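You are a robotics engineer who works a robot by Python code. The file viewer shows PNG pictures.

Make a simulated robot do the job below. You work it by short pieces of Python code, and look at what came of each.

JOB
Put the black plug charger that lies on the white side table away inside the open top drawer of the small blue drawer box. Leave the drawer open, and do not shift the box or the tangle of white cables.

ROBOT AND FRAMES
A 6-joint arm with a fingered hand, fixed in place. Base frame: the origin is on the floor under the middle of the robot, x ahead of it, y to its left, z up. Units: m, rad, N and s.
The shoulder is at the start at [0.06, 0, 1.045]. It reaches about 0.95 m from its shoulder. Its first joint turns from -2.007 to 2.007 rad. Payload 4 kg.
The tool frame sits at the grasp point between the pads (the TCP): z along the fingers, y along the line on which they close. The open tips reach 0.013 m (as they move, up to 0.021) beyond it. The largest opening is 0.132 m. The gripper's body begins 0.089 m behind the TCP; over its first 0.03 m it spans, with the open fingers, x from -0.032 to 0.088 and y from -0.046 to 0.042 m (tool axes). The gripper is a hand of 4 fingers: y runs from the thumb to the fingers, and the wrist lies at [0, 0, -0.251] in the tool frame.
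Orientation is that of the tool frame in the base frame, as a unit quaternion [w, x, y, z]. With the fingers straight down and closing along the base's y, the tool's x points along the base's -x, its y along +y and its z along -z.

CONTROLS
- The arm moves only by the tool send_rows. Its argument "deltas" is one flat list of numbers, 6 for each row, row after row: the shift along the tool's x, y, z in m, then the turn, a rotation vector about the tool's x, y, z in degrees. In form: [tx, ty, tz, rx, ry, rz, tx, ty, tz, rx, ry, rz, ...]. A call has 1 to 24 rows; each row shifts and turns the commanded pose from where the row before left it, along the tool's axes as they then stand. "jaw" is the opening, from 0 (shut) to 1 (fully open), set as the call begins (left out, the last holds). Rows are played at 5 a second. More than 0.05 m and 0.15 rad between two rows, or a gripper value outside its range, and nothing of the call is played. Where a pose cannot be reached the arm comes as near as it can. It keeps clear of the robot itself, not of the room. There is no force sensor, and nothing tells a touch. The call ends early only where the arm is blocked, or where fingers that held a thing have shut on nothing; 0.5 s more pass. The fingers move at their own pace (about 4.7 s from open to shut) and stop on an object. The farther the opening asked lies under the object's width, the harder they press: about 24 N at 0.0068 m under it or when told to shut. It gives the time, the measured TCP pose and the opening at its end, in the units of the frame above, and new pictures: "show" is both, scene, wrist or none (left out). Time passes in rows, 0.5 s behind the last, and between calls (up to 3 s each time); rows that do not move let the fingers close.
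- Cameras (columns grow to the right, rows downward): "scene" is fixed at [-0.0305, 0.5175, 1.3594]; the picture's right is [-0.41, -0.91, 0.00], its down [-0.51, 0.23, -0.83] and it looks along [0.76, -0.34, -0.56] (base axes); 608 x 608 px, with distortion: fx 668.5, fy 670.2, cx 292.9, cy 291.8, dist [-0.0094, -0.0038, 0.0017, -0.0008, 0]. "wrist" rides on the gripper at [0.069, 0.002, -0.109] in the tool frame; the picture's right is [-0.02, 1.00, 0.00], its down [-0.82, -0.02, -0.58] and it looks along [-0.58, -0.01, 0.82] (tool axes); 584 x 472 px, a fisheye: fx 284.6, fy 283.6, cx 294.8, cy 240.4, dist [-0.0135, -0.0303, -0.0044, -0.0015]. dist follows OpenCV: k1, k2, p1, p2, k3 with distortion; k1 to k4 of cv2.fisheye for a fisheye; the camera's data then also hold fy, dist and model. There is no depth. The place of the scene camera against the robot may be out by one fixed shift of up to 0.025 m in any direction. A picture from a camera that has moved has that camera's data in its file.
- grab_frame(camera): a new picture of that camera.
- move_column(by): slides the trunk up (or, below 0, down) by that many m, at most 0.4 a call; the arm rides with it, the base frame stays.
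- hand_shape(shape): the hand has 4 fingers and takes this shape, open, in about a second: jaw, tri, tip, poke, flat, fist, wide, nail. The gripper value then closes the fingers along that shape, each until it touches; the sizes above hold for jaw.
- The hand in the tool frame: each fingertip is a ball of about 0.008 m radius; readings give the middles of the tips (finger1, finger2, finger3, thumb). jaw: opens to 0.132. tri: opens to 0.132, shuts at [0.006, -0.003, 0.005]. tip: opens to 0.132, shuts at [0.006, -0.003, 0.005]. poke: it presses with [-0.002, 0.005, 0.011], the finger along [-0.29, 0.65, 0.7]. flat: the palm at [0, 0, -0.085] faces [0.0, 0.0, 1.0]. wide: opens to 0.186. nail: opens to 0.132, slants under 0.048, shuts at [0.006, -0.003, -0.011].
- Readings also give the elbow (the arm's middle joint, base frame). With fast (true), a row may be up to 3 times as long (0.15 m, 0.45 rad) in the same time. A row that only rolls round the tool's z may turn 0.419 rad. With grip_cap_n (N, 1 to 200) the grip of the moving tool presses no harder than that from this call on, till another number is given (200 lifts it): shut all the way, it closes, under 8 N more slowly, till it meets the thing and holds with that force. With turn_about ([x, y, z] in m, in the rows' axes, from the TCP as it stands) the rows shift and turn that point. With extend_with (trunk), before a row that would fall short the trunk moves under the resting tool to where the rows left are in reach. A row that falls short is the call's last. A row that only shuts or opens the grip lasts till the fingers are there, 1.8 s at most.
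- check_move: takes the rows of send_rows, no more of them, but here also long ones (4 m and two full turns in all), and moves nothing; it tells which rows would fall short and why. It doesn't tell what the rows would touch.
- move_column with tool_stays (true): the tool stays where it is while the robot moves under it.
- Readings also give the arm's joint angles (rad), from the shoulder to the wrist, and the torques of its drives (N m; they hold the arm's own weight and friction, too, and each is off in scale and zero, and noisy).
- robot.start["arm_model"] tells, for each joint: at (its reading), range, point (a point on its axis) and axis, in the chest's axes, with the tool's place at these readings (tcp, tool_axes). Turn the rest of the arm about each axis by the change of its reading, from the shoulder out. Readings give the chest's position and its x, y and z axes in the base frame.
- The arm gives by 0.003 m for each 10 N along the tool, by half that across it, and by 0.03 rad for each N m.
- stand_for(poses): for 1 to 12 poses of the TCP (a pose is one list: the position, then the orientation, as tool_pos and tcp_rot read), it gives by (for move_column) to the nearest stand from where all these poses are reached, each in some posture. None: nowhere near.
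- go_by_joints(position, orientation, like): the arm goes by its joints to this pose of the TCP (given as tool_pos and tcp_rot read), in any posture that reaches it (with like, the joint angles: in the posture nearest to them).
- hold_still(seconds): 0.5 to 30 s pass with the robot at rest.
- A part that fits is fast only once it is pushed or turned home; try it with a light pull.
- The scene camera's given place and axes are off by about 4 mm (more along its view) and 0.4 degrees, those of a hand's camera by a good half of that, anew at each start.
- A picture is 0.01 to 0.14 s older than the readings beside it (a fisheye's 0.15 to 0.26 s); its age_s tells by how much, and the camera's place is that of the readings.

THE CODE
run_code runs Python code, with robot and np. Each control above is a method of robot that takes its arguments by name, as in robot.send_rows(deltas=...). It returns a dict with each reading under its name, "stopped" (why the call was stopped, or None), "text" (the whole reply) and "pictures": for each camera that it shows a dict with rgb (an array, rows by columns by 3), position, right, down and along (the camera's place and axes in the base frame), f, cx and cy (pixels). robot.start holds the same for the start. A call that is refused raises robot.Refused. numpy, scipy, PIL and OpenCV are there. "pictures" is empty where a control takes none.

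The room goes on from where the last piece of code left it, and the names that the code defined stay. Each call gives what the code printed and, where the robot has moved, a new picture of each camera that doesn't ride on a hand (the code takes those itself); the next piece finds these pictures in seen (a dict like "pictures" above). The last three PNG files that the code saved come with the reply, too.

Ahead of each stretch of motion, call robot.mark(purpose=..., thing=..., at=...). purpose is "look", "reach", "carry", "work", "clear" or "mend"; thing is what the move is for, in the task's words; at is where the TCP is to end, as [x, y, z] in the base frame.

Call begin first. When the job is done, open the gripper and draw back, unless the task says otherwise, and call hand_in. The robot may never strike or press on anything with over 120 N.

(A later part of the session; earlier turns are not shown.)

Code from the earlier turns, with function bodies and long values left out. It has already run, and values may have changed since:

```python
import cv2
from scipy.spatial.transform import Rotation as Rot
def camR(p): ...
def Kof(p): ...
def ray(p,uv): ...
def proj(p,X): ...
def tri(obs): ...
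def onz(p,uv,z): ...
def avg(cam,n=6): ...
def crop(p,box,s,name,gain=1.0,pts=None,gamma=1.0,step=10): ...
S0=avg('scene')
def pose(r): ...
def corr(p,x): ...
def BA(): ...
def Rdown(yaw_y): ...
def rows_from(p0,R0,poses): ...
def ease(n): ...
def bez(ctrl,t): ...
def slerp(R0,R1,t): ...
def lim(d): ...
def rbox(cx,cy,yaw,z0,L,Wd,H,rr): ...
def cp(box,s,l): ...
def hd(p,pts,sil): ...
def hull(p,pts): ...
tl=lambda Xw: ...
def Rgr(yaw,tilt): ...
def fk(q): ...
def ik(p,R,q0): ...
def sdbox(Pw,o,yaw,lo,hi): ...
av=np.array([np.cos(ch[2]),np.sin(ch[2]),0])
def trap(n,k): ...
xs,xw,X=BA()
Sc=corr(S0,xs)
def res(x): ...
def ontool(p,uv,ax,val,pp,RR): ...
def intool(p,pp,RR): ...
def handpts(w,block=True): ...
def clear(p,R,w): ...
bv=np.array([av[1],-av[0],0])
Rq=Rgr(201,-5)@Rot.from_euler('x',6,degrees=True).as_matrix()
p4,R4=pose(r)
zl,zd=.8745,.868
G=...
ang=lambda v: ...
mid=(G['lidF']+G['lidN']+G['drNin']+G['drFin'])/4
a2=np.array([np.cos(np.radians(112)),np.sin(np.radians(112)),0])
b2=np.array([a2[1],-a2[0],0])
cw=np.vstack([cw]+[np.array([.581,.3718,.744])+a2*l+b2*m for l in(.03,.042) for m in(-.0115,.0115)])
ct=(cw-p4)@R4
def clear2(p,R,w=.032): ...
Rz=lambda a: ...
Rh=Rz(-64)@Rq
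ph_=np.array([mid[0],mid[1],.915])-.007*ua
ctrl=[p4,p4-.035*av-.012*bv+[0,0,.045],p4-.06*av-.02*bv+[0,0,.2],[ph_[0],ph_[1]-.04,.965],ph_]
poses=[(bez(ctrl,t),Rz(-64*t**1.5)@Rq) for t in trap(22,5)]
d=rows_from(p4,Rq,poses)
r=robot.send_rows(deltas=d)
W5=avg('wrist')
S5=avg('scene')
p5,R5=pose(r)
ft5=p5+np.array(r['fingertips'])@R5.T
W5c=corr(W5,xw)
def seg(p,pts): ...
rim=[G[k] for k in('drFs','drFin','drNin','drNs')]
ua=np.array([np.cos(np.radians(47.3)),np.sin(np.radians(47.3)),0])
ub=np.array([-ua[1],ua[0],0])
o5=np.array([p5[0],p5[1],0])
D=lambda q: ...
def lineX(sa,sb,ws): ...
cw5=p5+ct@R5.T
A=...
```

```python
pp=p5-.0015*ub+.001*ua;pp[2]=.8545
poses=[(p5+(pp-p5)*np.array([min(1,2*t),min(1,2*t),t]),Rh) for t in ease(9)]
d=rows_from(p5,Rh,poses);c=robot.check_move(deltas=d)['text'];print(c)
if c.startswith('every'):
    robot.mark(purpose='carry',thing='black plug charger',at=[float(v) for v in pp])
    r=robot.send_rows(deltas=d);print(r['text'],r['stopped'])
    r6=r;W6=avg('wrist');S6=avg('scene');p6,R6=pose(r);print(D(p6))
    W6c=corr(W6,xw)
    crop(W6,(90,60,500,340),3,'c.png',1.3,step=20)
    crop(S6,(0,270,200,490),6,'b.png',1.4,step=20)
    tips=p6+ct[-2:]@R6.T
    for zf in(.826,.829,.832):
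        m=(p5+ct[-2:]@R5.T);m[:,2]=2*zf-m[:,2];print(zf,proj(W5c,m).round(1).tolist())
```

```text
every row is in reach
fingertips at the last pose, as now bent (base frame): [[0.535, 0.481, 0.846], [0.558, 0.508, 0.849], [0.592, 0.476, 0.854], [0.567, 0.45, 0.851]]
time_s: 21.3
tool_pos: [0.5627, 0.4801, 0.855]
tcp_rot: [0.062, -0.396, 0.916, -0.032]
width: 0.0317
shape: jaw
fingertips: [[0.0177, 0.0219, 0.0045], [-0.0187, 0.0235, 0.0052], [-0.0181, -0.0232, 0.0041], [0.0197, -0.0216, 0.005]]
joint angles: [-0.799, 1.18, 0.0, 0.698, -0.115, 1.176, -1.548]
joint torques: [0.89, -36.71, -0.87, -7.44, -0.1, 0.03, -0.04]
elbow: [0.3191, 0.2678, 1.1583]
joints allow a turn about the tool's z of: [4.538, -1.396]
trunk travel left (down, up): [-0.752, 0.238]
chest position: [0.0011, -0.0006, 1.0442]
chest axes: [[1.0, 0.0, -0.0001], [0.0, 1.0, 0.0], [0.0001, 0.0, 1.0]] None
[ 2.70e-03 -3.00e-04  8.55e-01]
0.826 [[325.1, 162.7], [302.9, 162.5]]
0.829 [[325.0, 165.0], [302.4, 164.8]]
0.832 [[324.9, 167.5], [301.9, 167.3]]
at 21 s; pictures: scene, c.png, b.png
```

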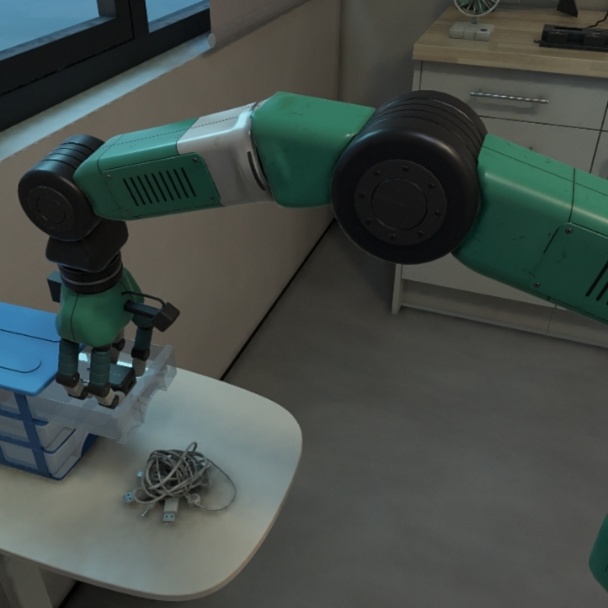

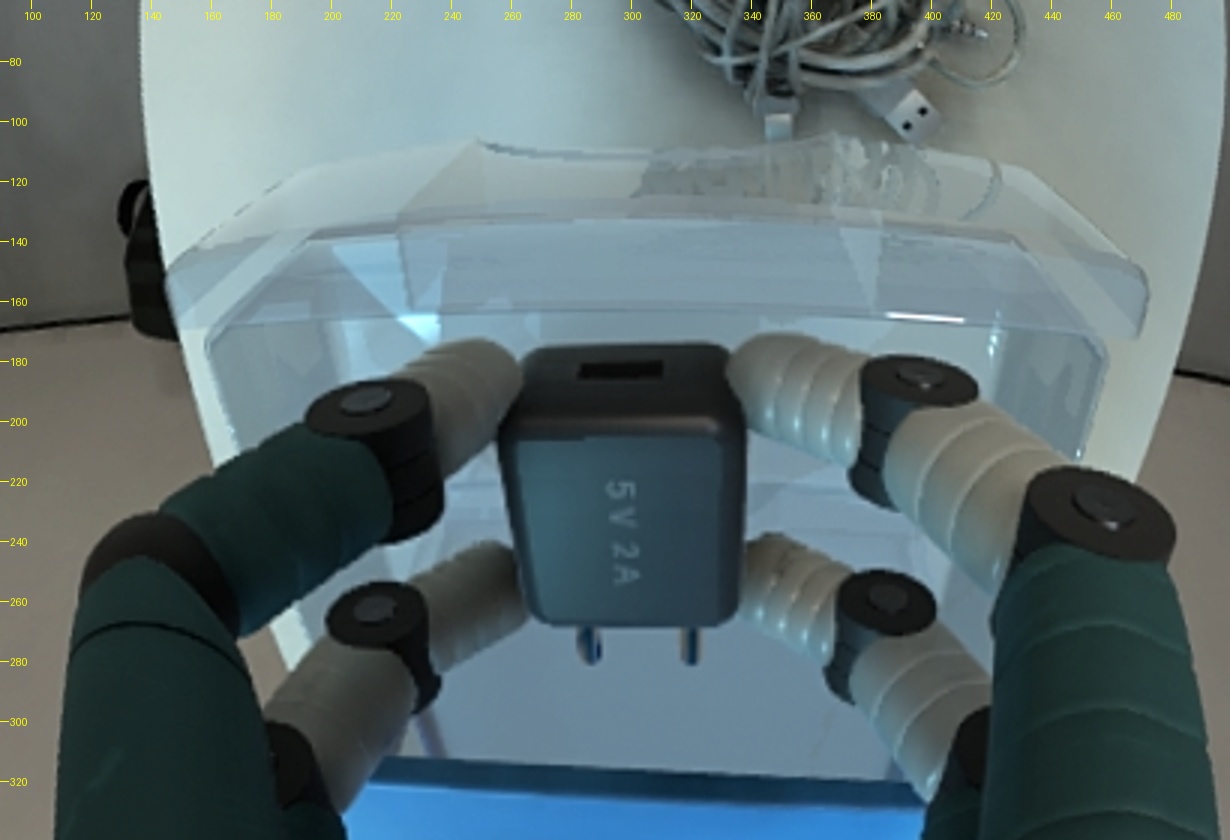

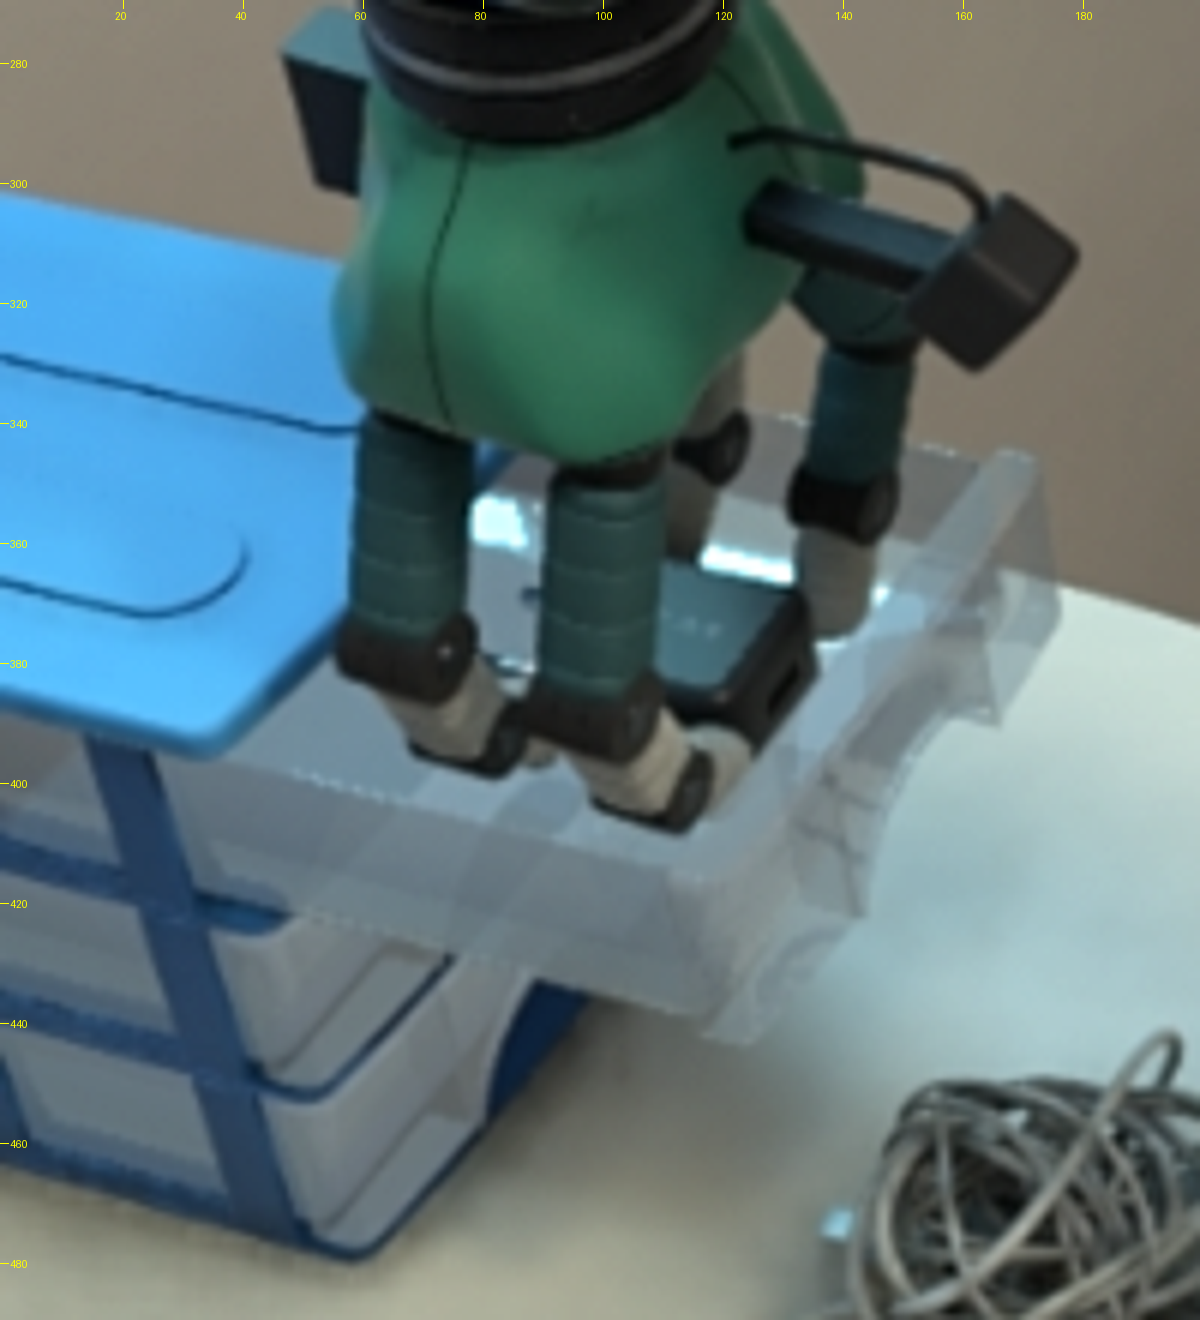

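```python
for n,a,b,c in[('hF',(166,390.5),(270,87.5),(249,106)),('hN',(143.5,422),(351,87),(367,104)),('botN',(120,438),(398,111),(428,138))]:
    q,e=tri([(Sc,a),(W5c,b),(W6c,c)]);print(n,D(q),e)
q,e=tri([(Sc,(117.8,374.3)),(W6c,(296,223))]);print('charger top',D(q),e)
def shift(A,B,b):
    g=lambda p:cv2.Laplacian(cv2.GaussianBlur(cv2.cvtColor(p['rgb'],cv2.COLOR_RGB2GRAY).astype(np.float32),(0,0),1),cv2.CV_32F)[b[1]:b[3],b[0]:b[2]].copy()
    return np.round(cv2.phaseCorrelate(g(A),g(B))[0],2)
print(shift(S0,S6,(120,410,160,450)),shift(S0,S6,(0,380,48,480)))
```

```text
hF [-0.0504 -0.0232  0.8303] [0.0001, 0.001, 0.0011]
hN [-0.0509  0.0298  0.8304] [0.0002, 0.0011, 0.0009]
botN [-0.0382  0.0605  0.8325] [0.0015, 0.0004, 0.0011]
charger top [-6.100e-03  2.000e-04  8.624e-01] [0.0003, 0.0003]
[-0.15 -0.  ] [0.05 0.08]
at 21 s; pictures: none, as the robot has not moved
```

```python
pp=p6+[0,0,-.0025]-.0007*ub
robot.mark(purpose='carry',thing='black plug charger',at=[float(v) for v in pp])
r=robot.send_rows(deltas=rows_from(p6,Rh,[((p6+pp)/2,Rh),(pp,Rh)]));print(r['tool_pos'],r['joint torques'],r['stopped'])
S7=avg('scene',3);print(shift(S0,S7,(120,410,160,450)),shift(S0,S7,(0,380,48,480)))
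pend=np.array([.51,.40,1.0])
robot.mark(purpose='clear',thing='black plug charger',at=[float(v) for v in pend])
r=robot.send_rows(deltas=[0.]*6,jaw=0.345);print(r['text'],r['stopped'])
r8=r;W8=avg('wrist',3);S8=avg('scene',3);p8,R8=pose(r)
print(shift(S0,S8,(120,410,160,450)),shift(S0,S8,(0,380,48,480)))
crop(W8,(90,60,500,340),3,'c.png',1.3,step=20)
crop(S8,(0,270,200,490),6,'b.png',1.4,step=20)
```

```text
[0.5635, 0.4787, 0.8529] [1.42, -35.86, -1.06, -8.1, -0.04, 0.17, -0.17] None
[-0.19 -0.05] [0.09 0.06]
time_s: 23.2
tool_pos: [0.5634, 0.4787, 0.8532]
tcp_rot: [0.062, -0.396, 0.916, -0.032]
width: 0.0459
shape: jaw
fingertips: [[0.017, 0.0298, 0.0047], [-0.0175, 0.0309, 0.005], [-0.0177, -0.0301, 0.0048], [0.0194, -0.03, 0.0046]]
joint angles: [-0.798, 1.182, 0.0, 0.702, -0.115, 1.171, -1.55]
joint torques: [1.25, -35.86, -0.89, -7.76, -0.13, 0.09, -0.09]
elbow: [0.3209, 0.2656, 1.1597]
joints allow a turn about the tool's z of: [4.538, -1.396]
trunk travel left (down, up): [-0.752, 0.238]
chest position: [0.001, -0.0006, 1.0442]
chest axes: [[1.0, 0.0, 0.0], [0.0, 1.0, 0.0], [0.0, 0.0, 1.0]] None
[-0.04  0.15] [0.07 0.08]
at 23 s; pictures: scene, c.png, b.png
```

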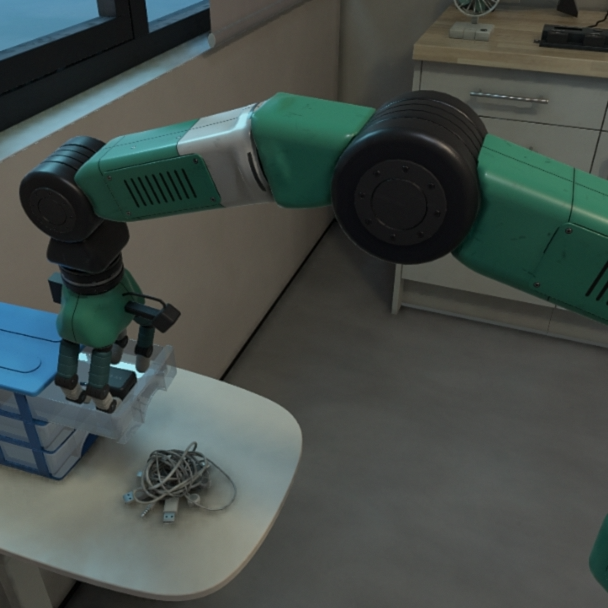

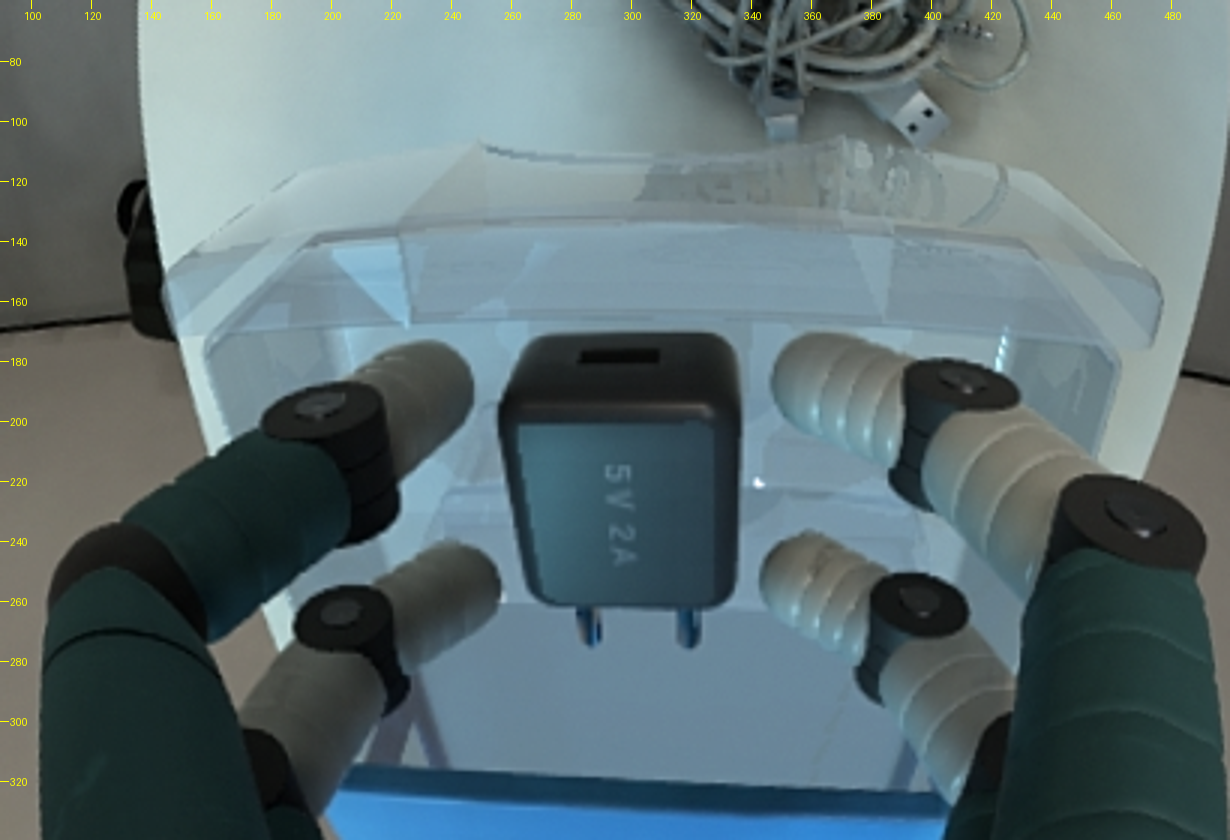

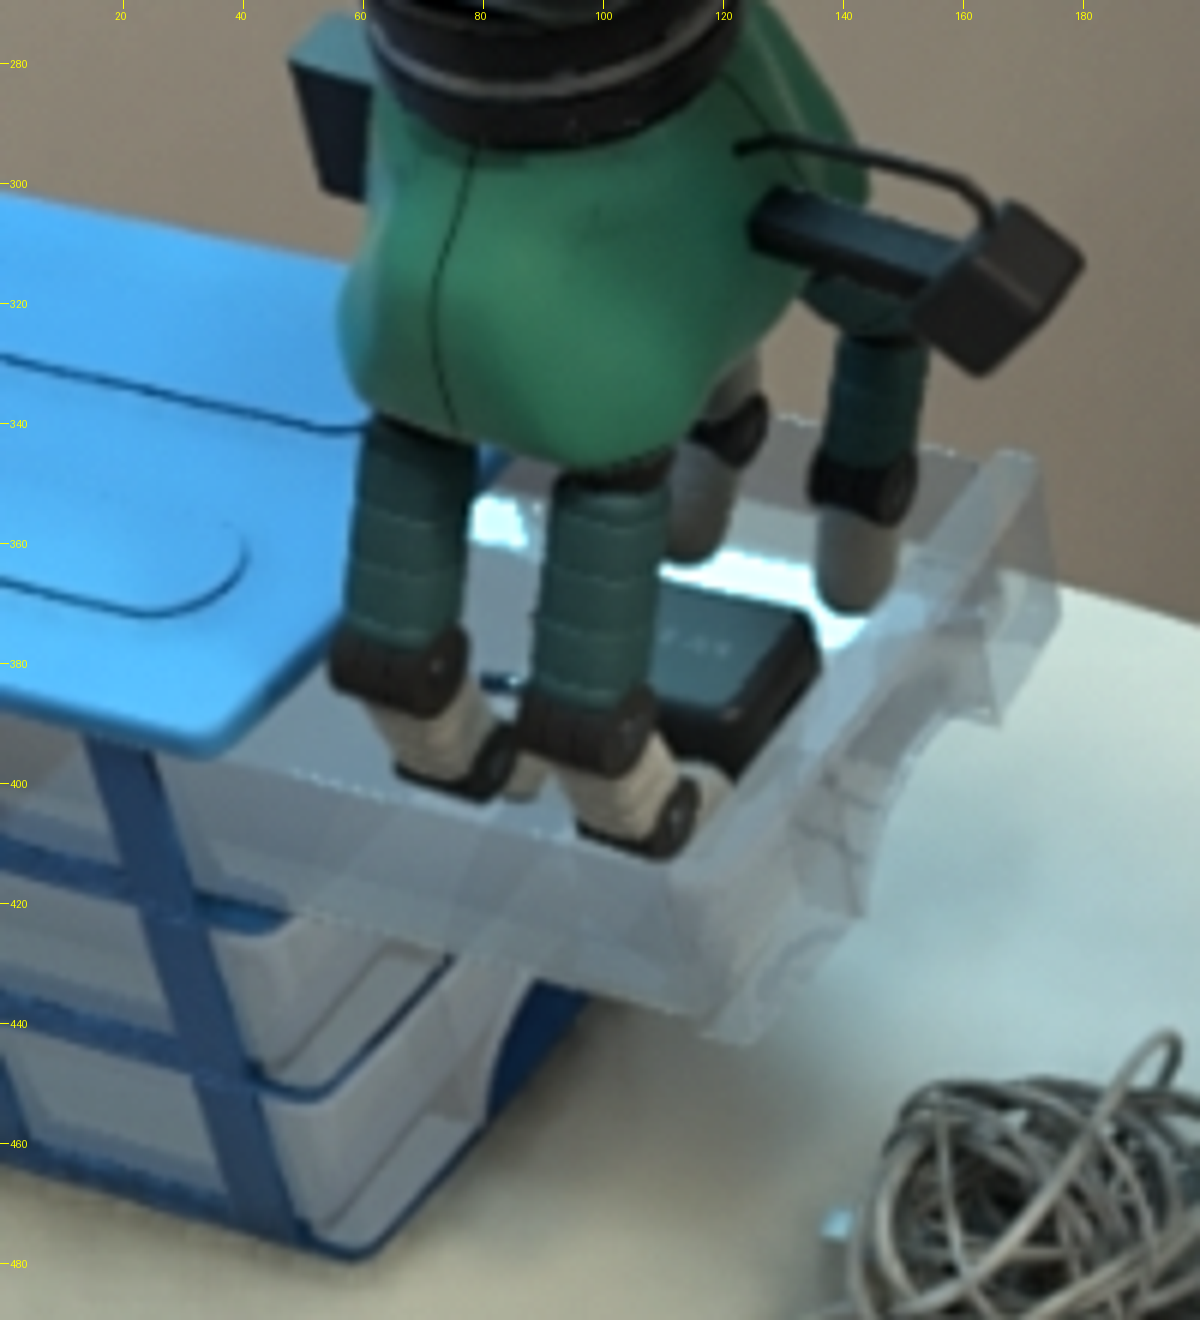

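```python
pend=np.array([.50,.37,1.0])
robot.mark(purpose='clear',thing='black plug charger',at=[float(v) for v in pend])
up=p8+[0,0,.055]
r=robot.send_rows(deltas=rows_from(p8,Rh,[(p8+(up-p8)*t,Rh) for t in(.08,.26,.52,.8,1)]));print(r['tool_pos'],r['stopped'])
p9,_=pose(r)
if r['stopped'] is None and p9[2]>.9:
    r=robot.send_rows(deltas=rows_from(p9,Rh,[(bez([p9,p9+[-.005,-.005,.06],pend],t),Rh) for t in trap(12,3)]),jaw=1.0);print(r['text'],r['stopped'])
S9=avg('scene');W9=avg('wrist',3)
print('drawer',shift(S0,S9,(120,410,160,450)),'box',shift(S0,S9,(0,295,70,480)),'cables',shift(S0,S9,(115,440,245,530)))
crop(S9,(0,280,310,540),4,'b.png',1.4,step=20)
crop(W9,(0,0,584,472),2,'a.png',1.3,step=50)
```

```text
[0.5628, 0.4794, 0.9076] None
time_s: 27.5
tool_pos: [0.4999, 0.3691, 1.0023]
tcp_rot: [0.062, -0.396, 0.916, -0.032]
width: 0.1317
shape: jaw
fingertips: [[0.0186, 0.0741, 0.005], [-0.0182, 0.0741, 0.0056], [-0.018, -0.0739, 0.0046], [0.0189, -0.0739, 0.0057]]
joint angles: [-0.742, 0.632, 0.0, 1.358, -0.115, 1.058, -1.593]
joint torques: [1.54, -26.38, -0.88, -7.85, -0.11, 0.17, -0.12]
elbow: [0.2546, 0.1761, 1.3356]
joints allow a turn about the tool's z of: [4.538, -1.396]
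trunk travel left (down, up): [-0.752, 0.238]
chest position: [0.0009, -0.0006, 1.0442]
chest axes: [[1.0, 0.0, 0.0001], [0.0, 1.0, 0.0], [-0.0001, 0.0, 1.0]] None
drawer [-0.12 -0.05] box [-0.01 -0.03] cables [ 0.47 -0.04]
at 28 s; pictures: scene, b.png, a.png
```

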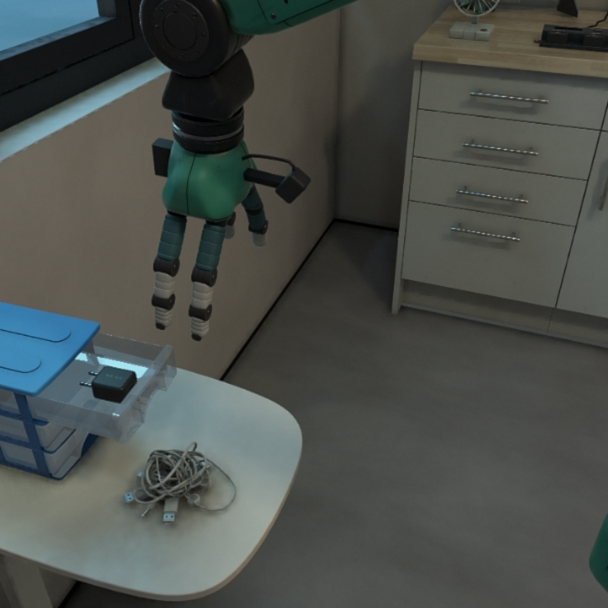

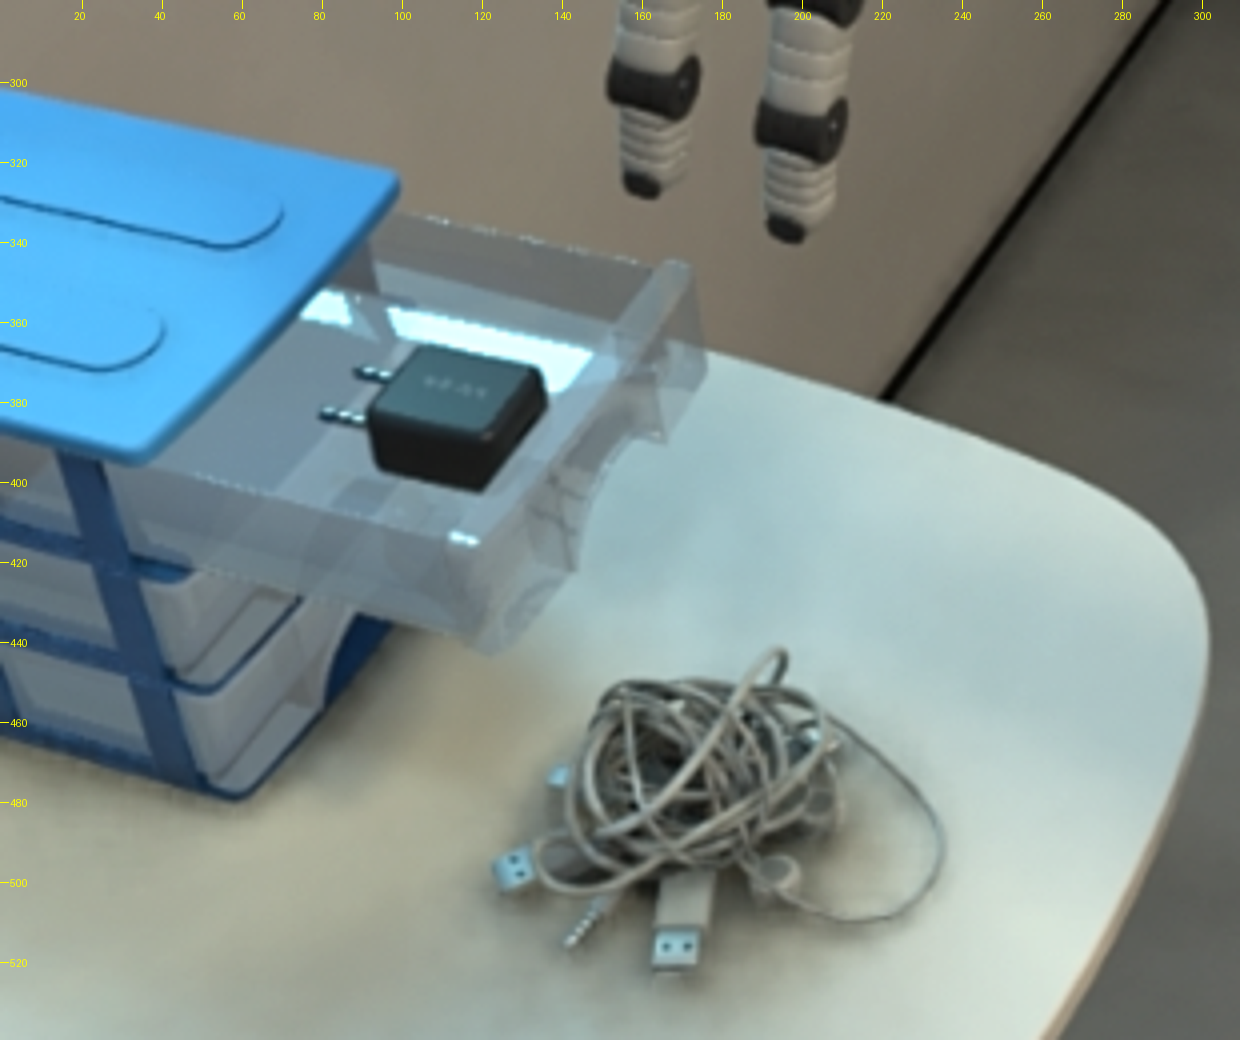

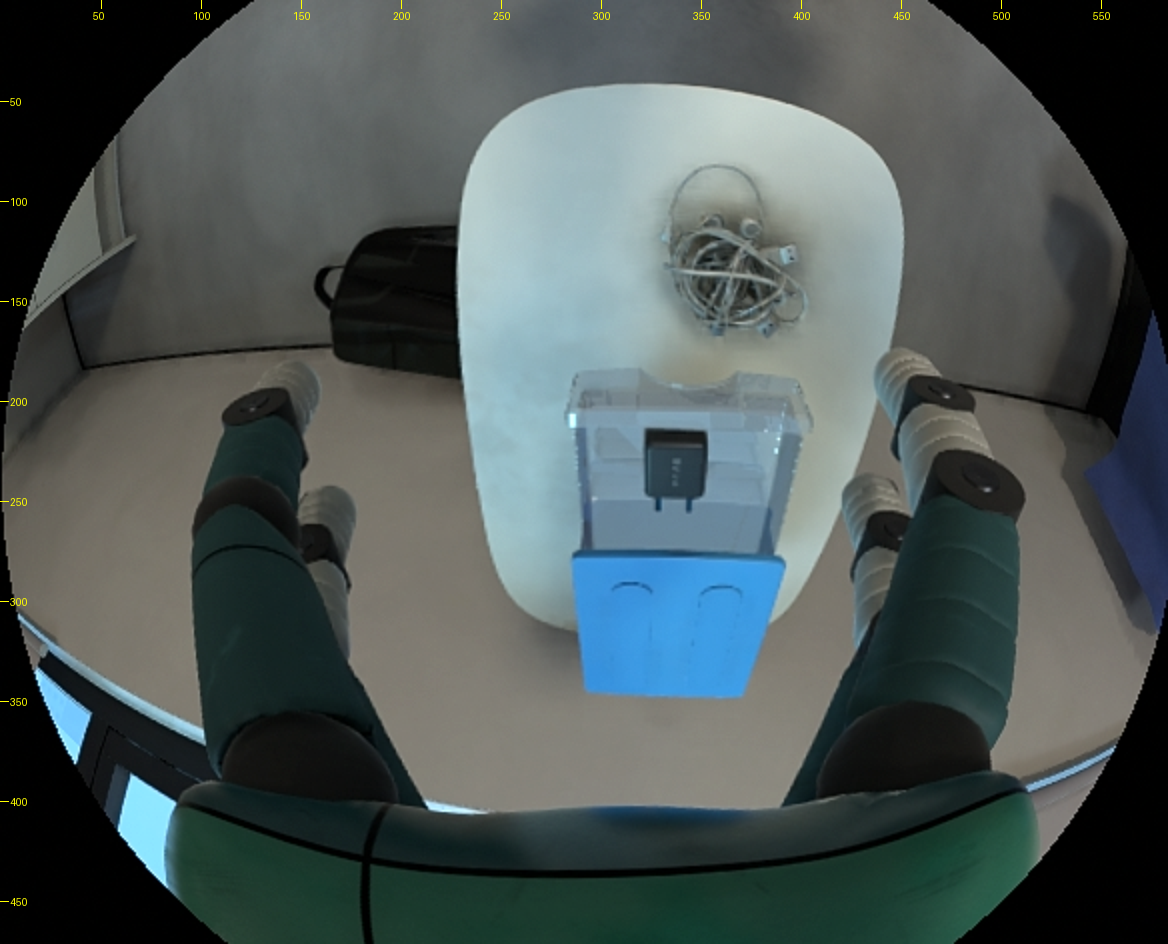

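Request:
hand_in()

```text
Handed in.
```

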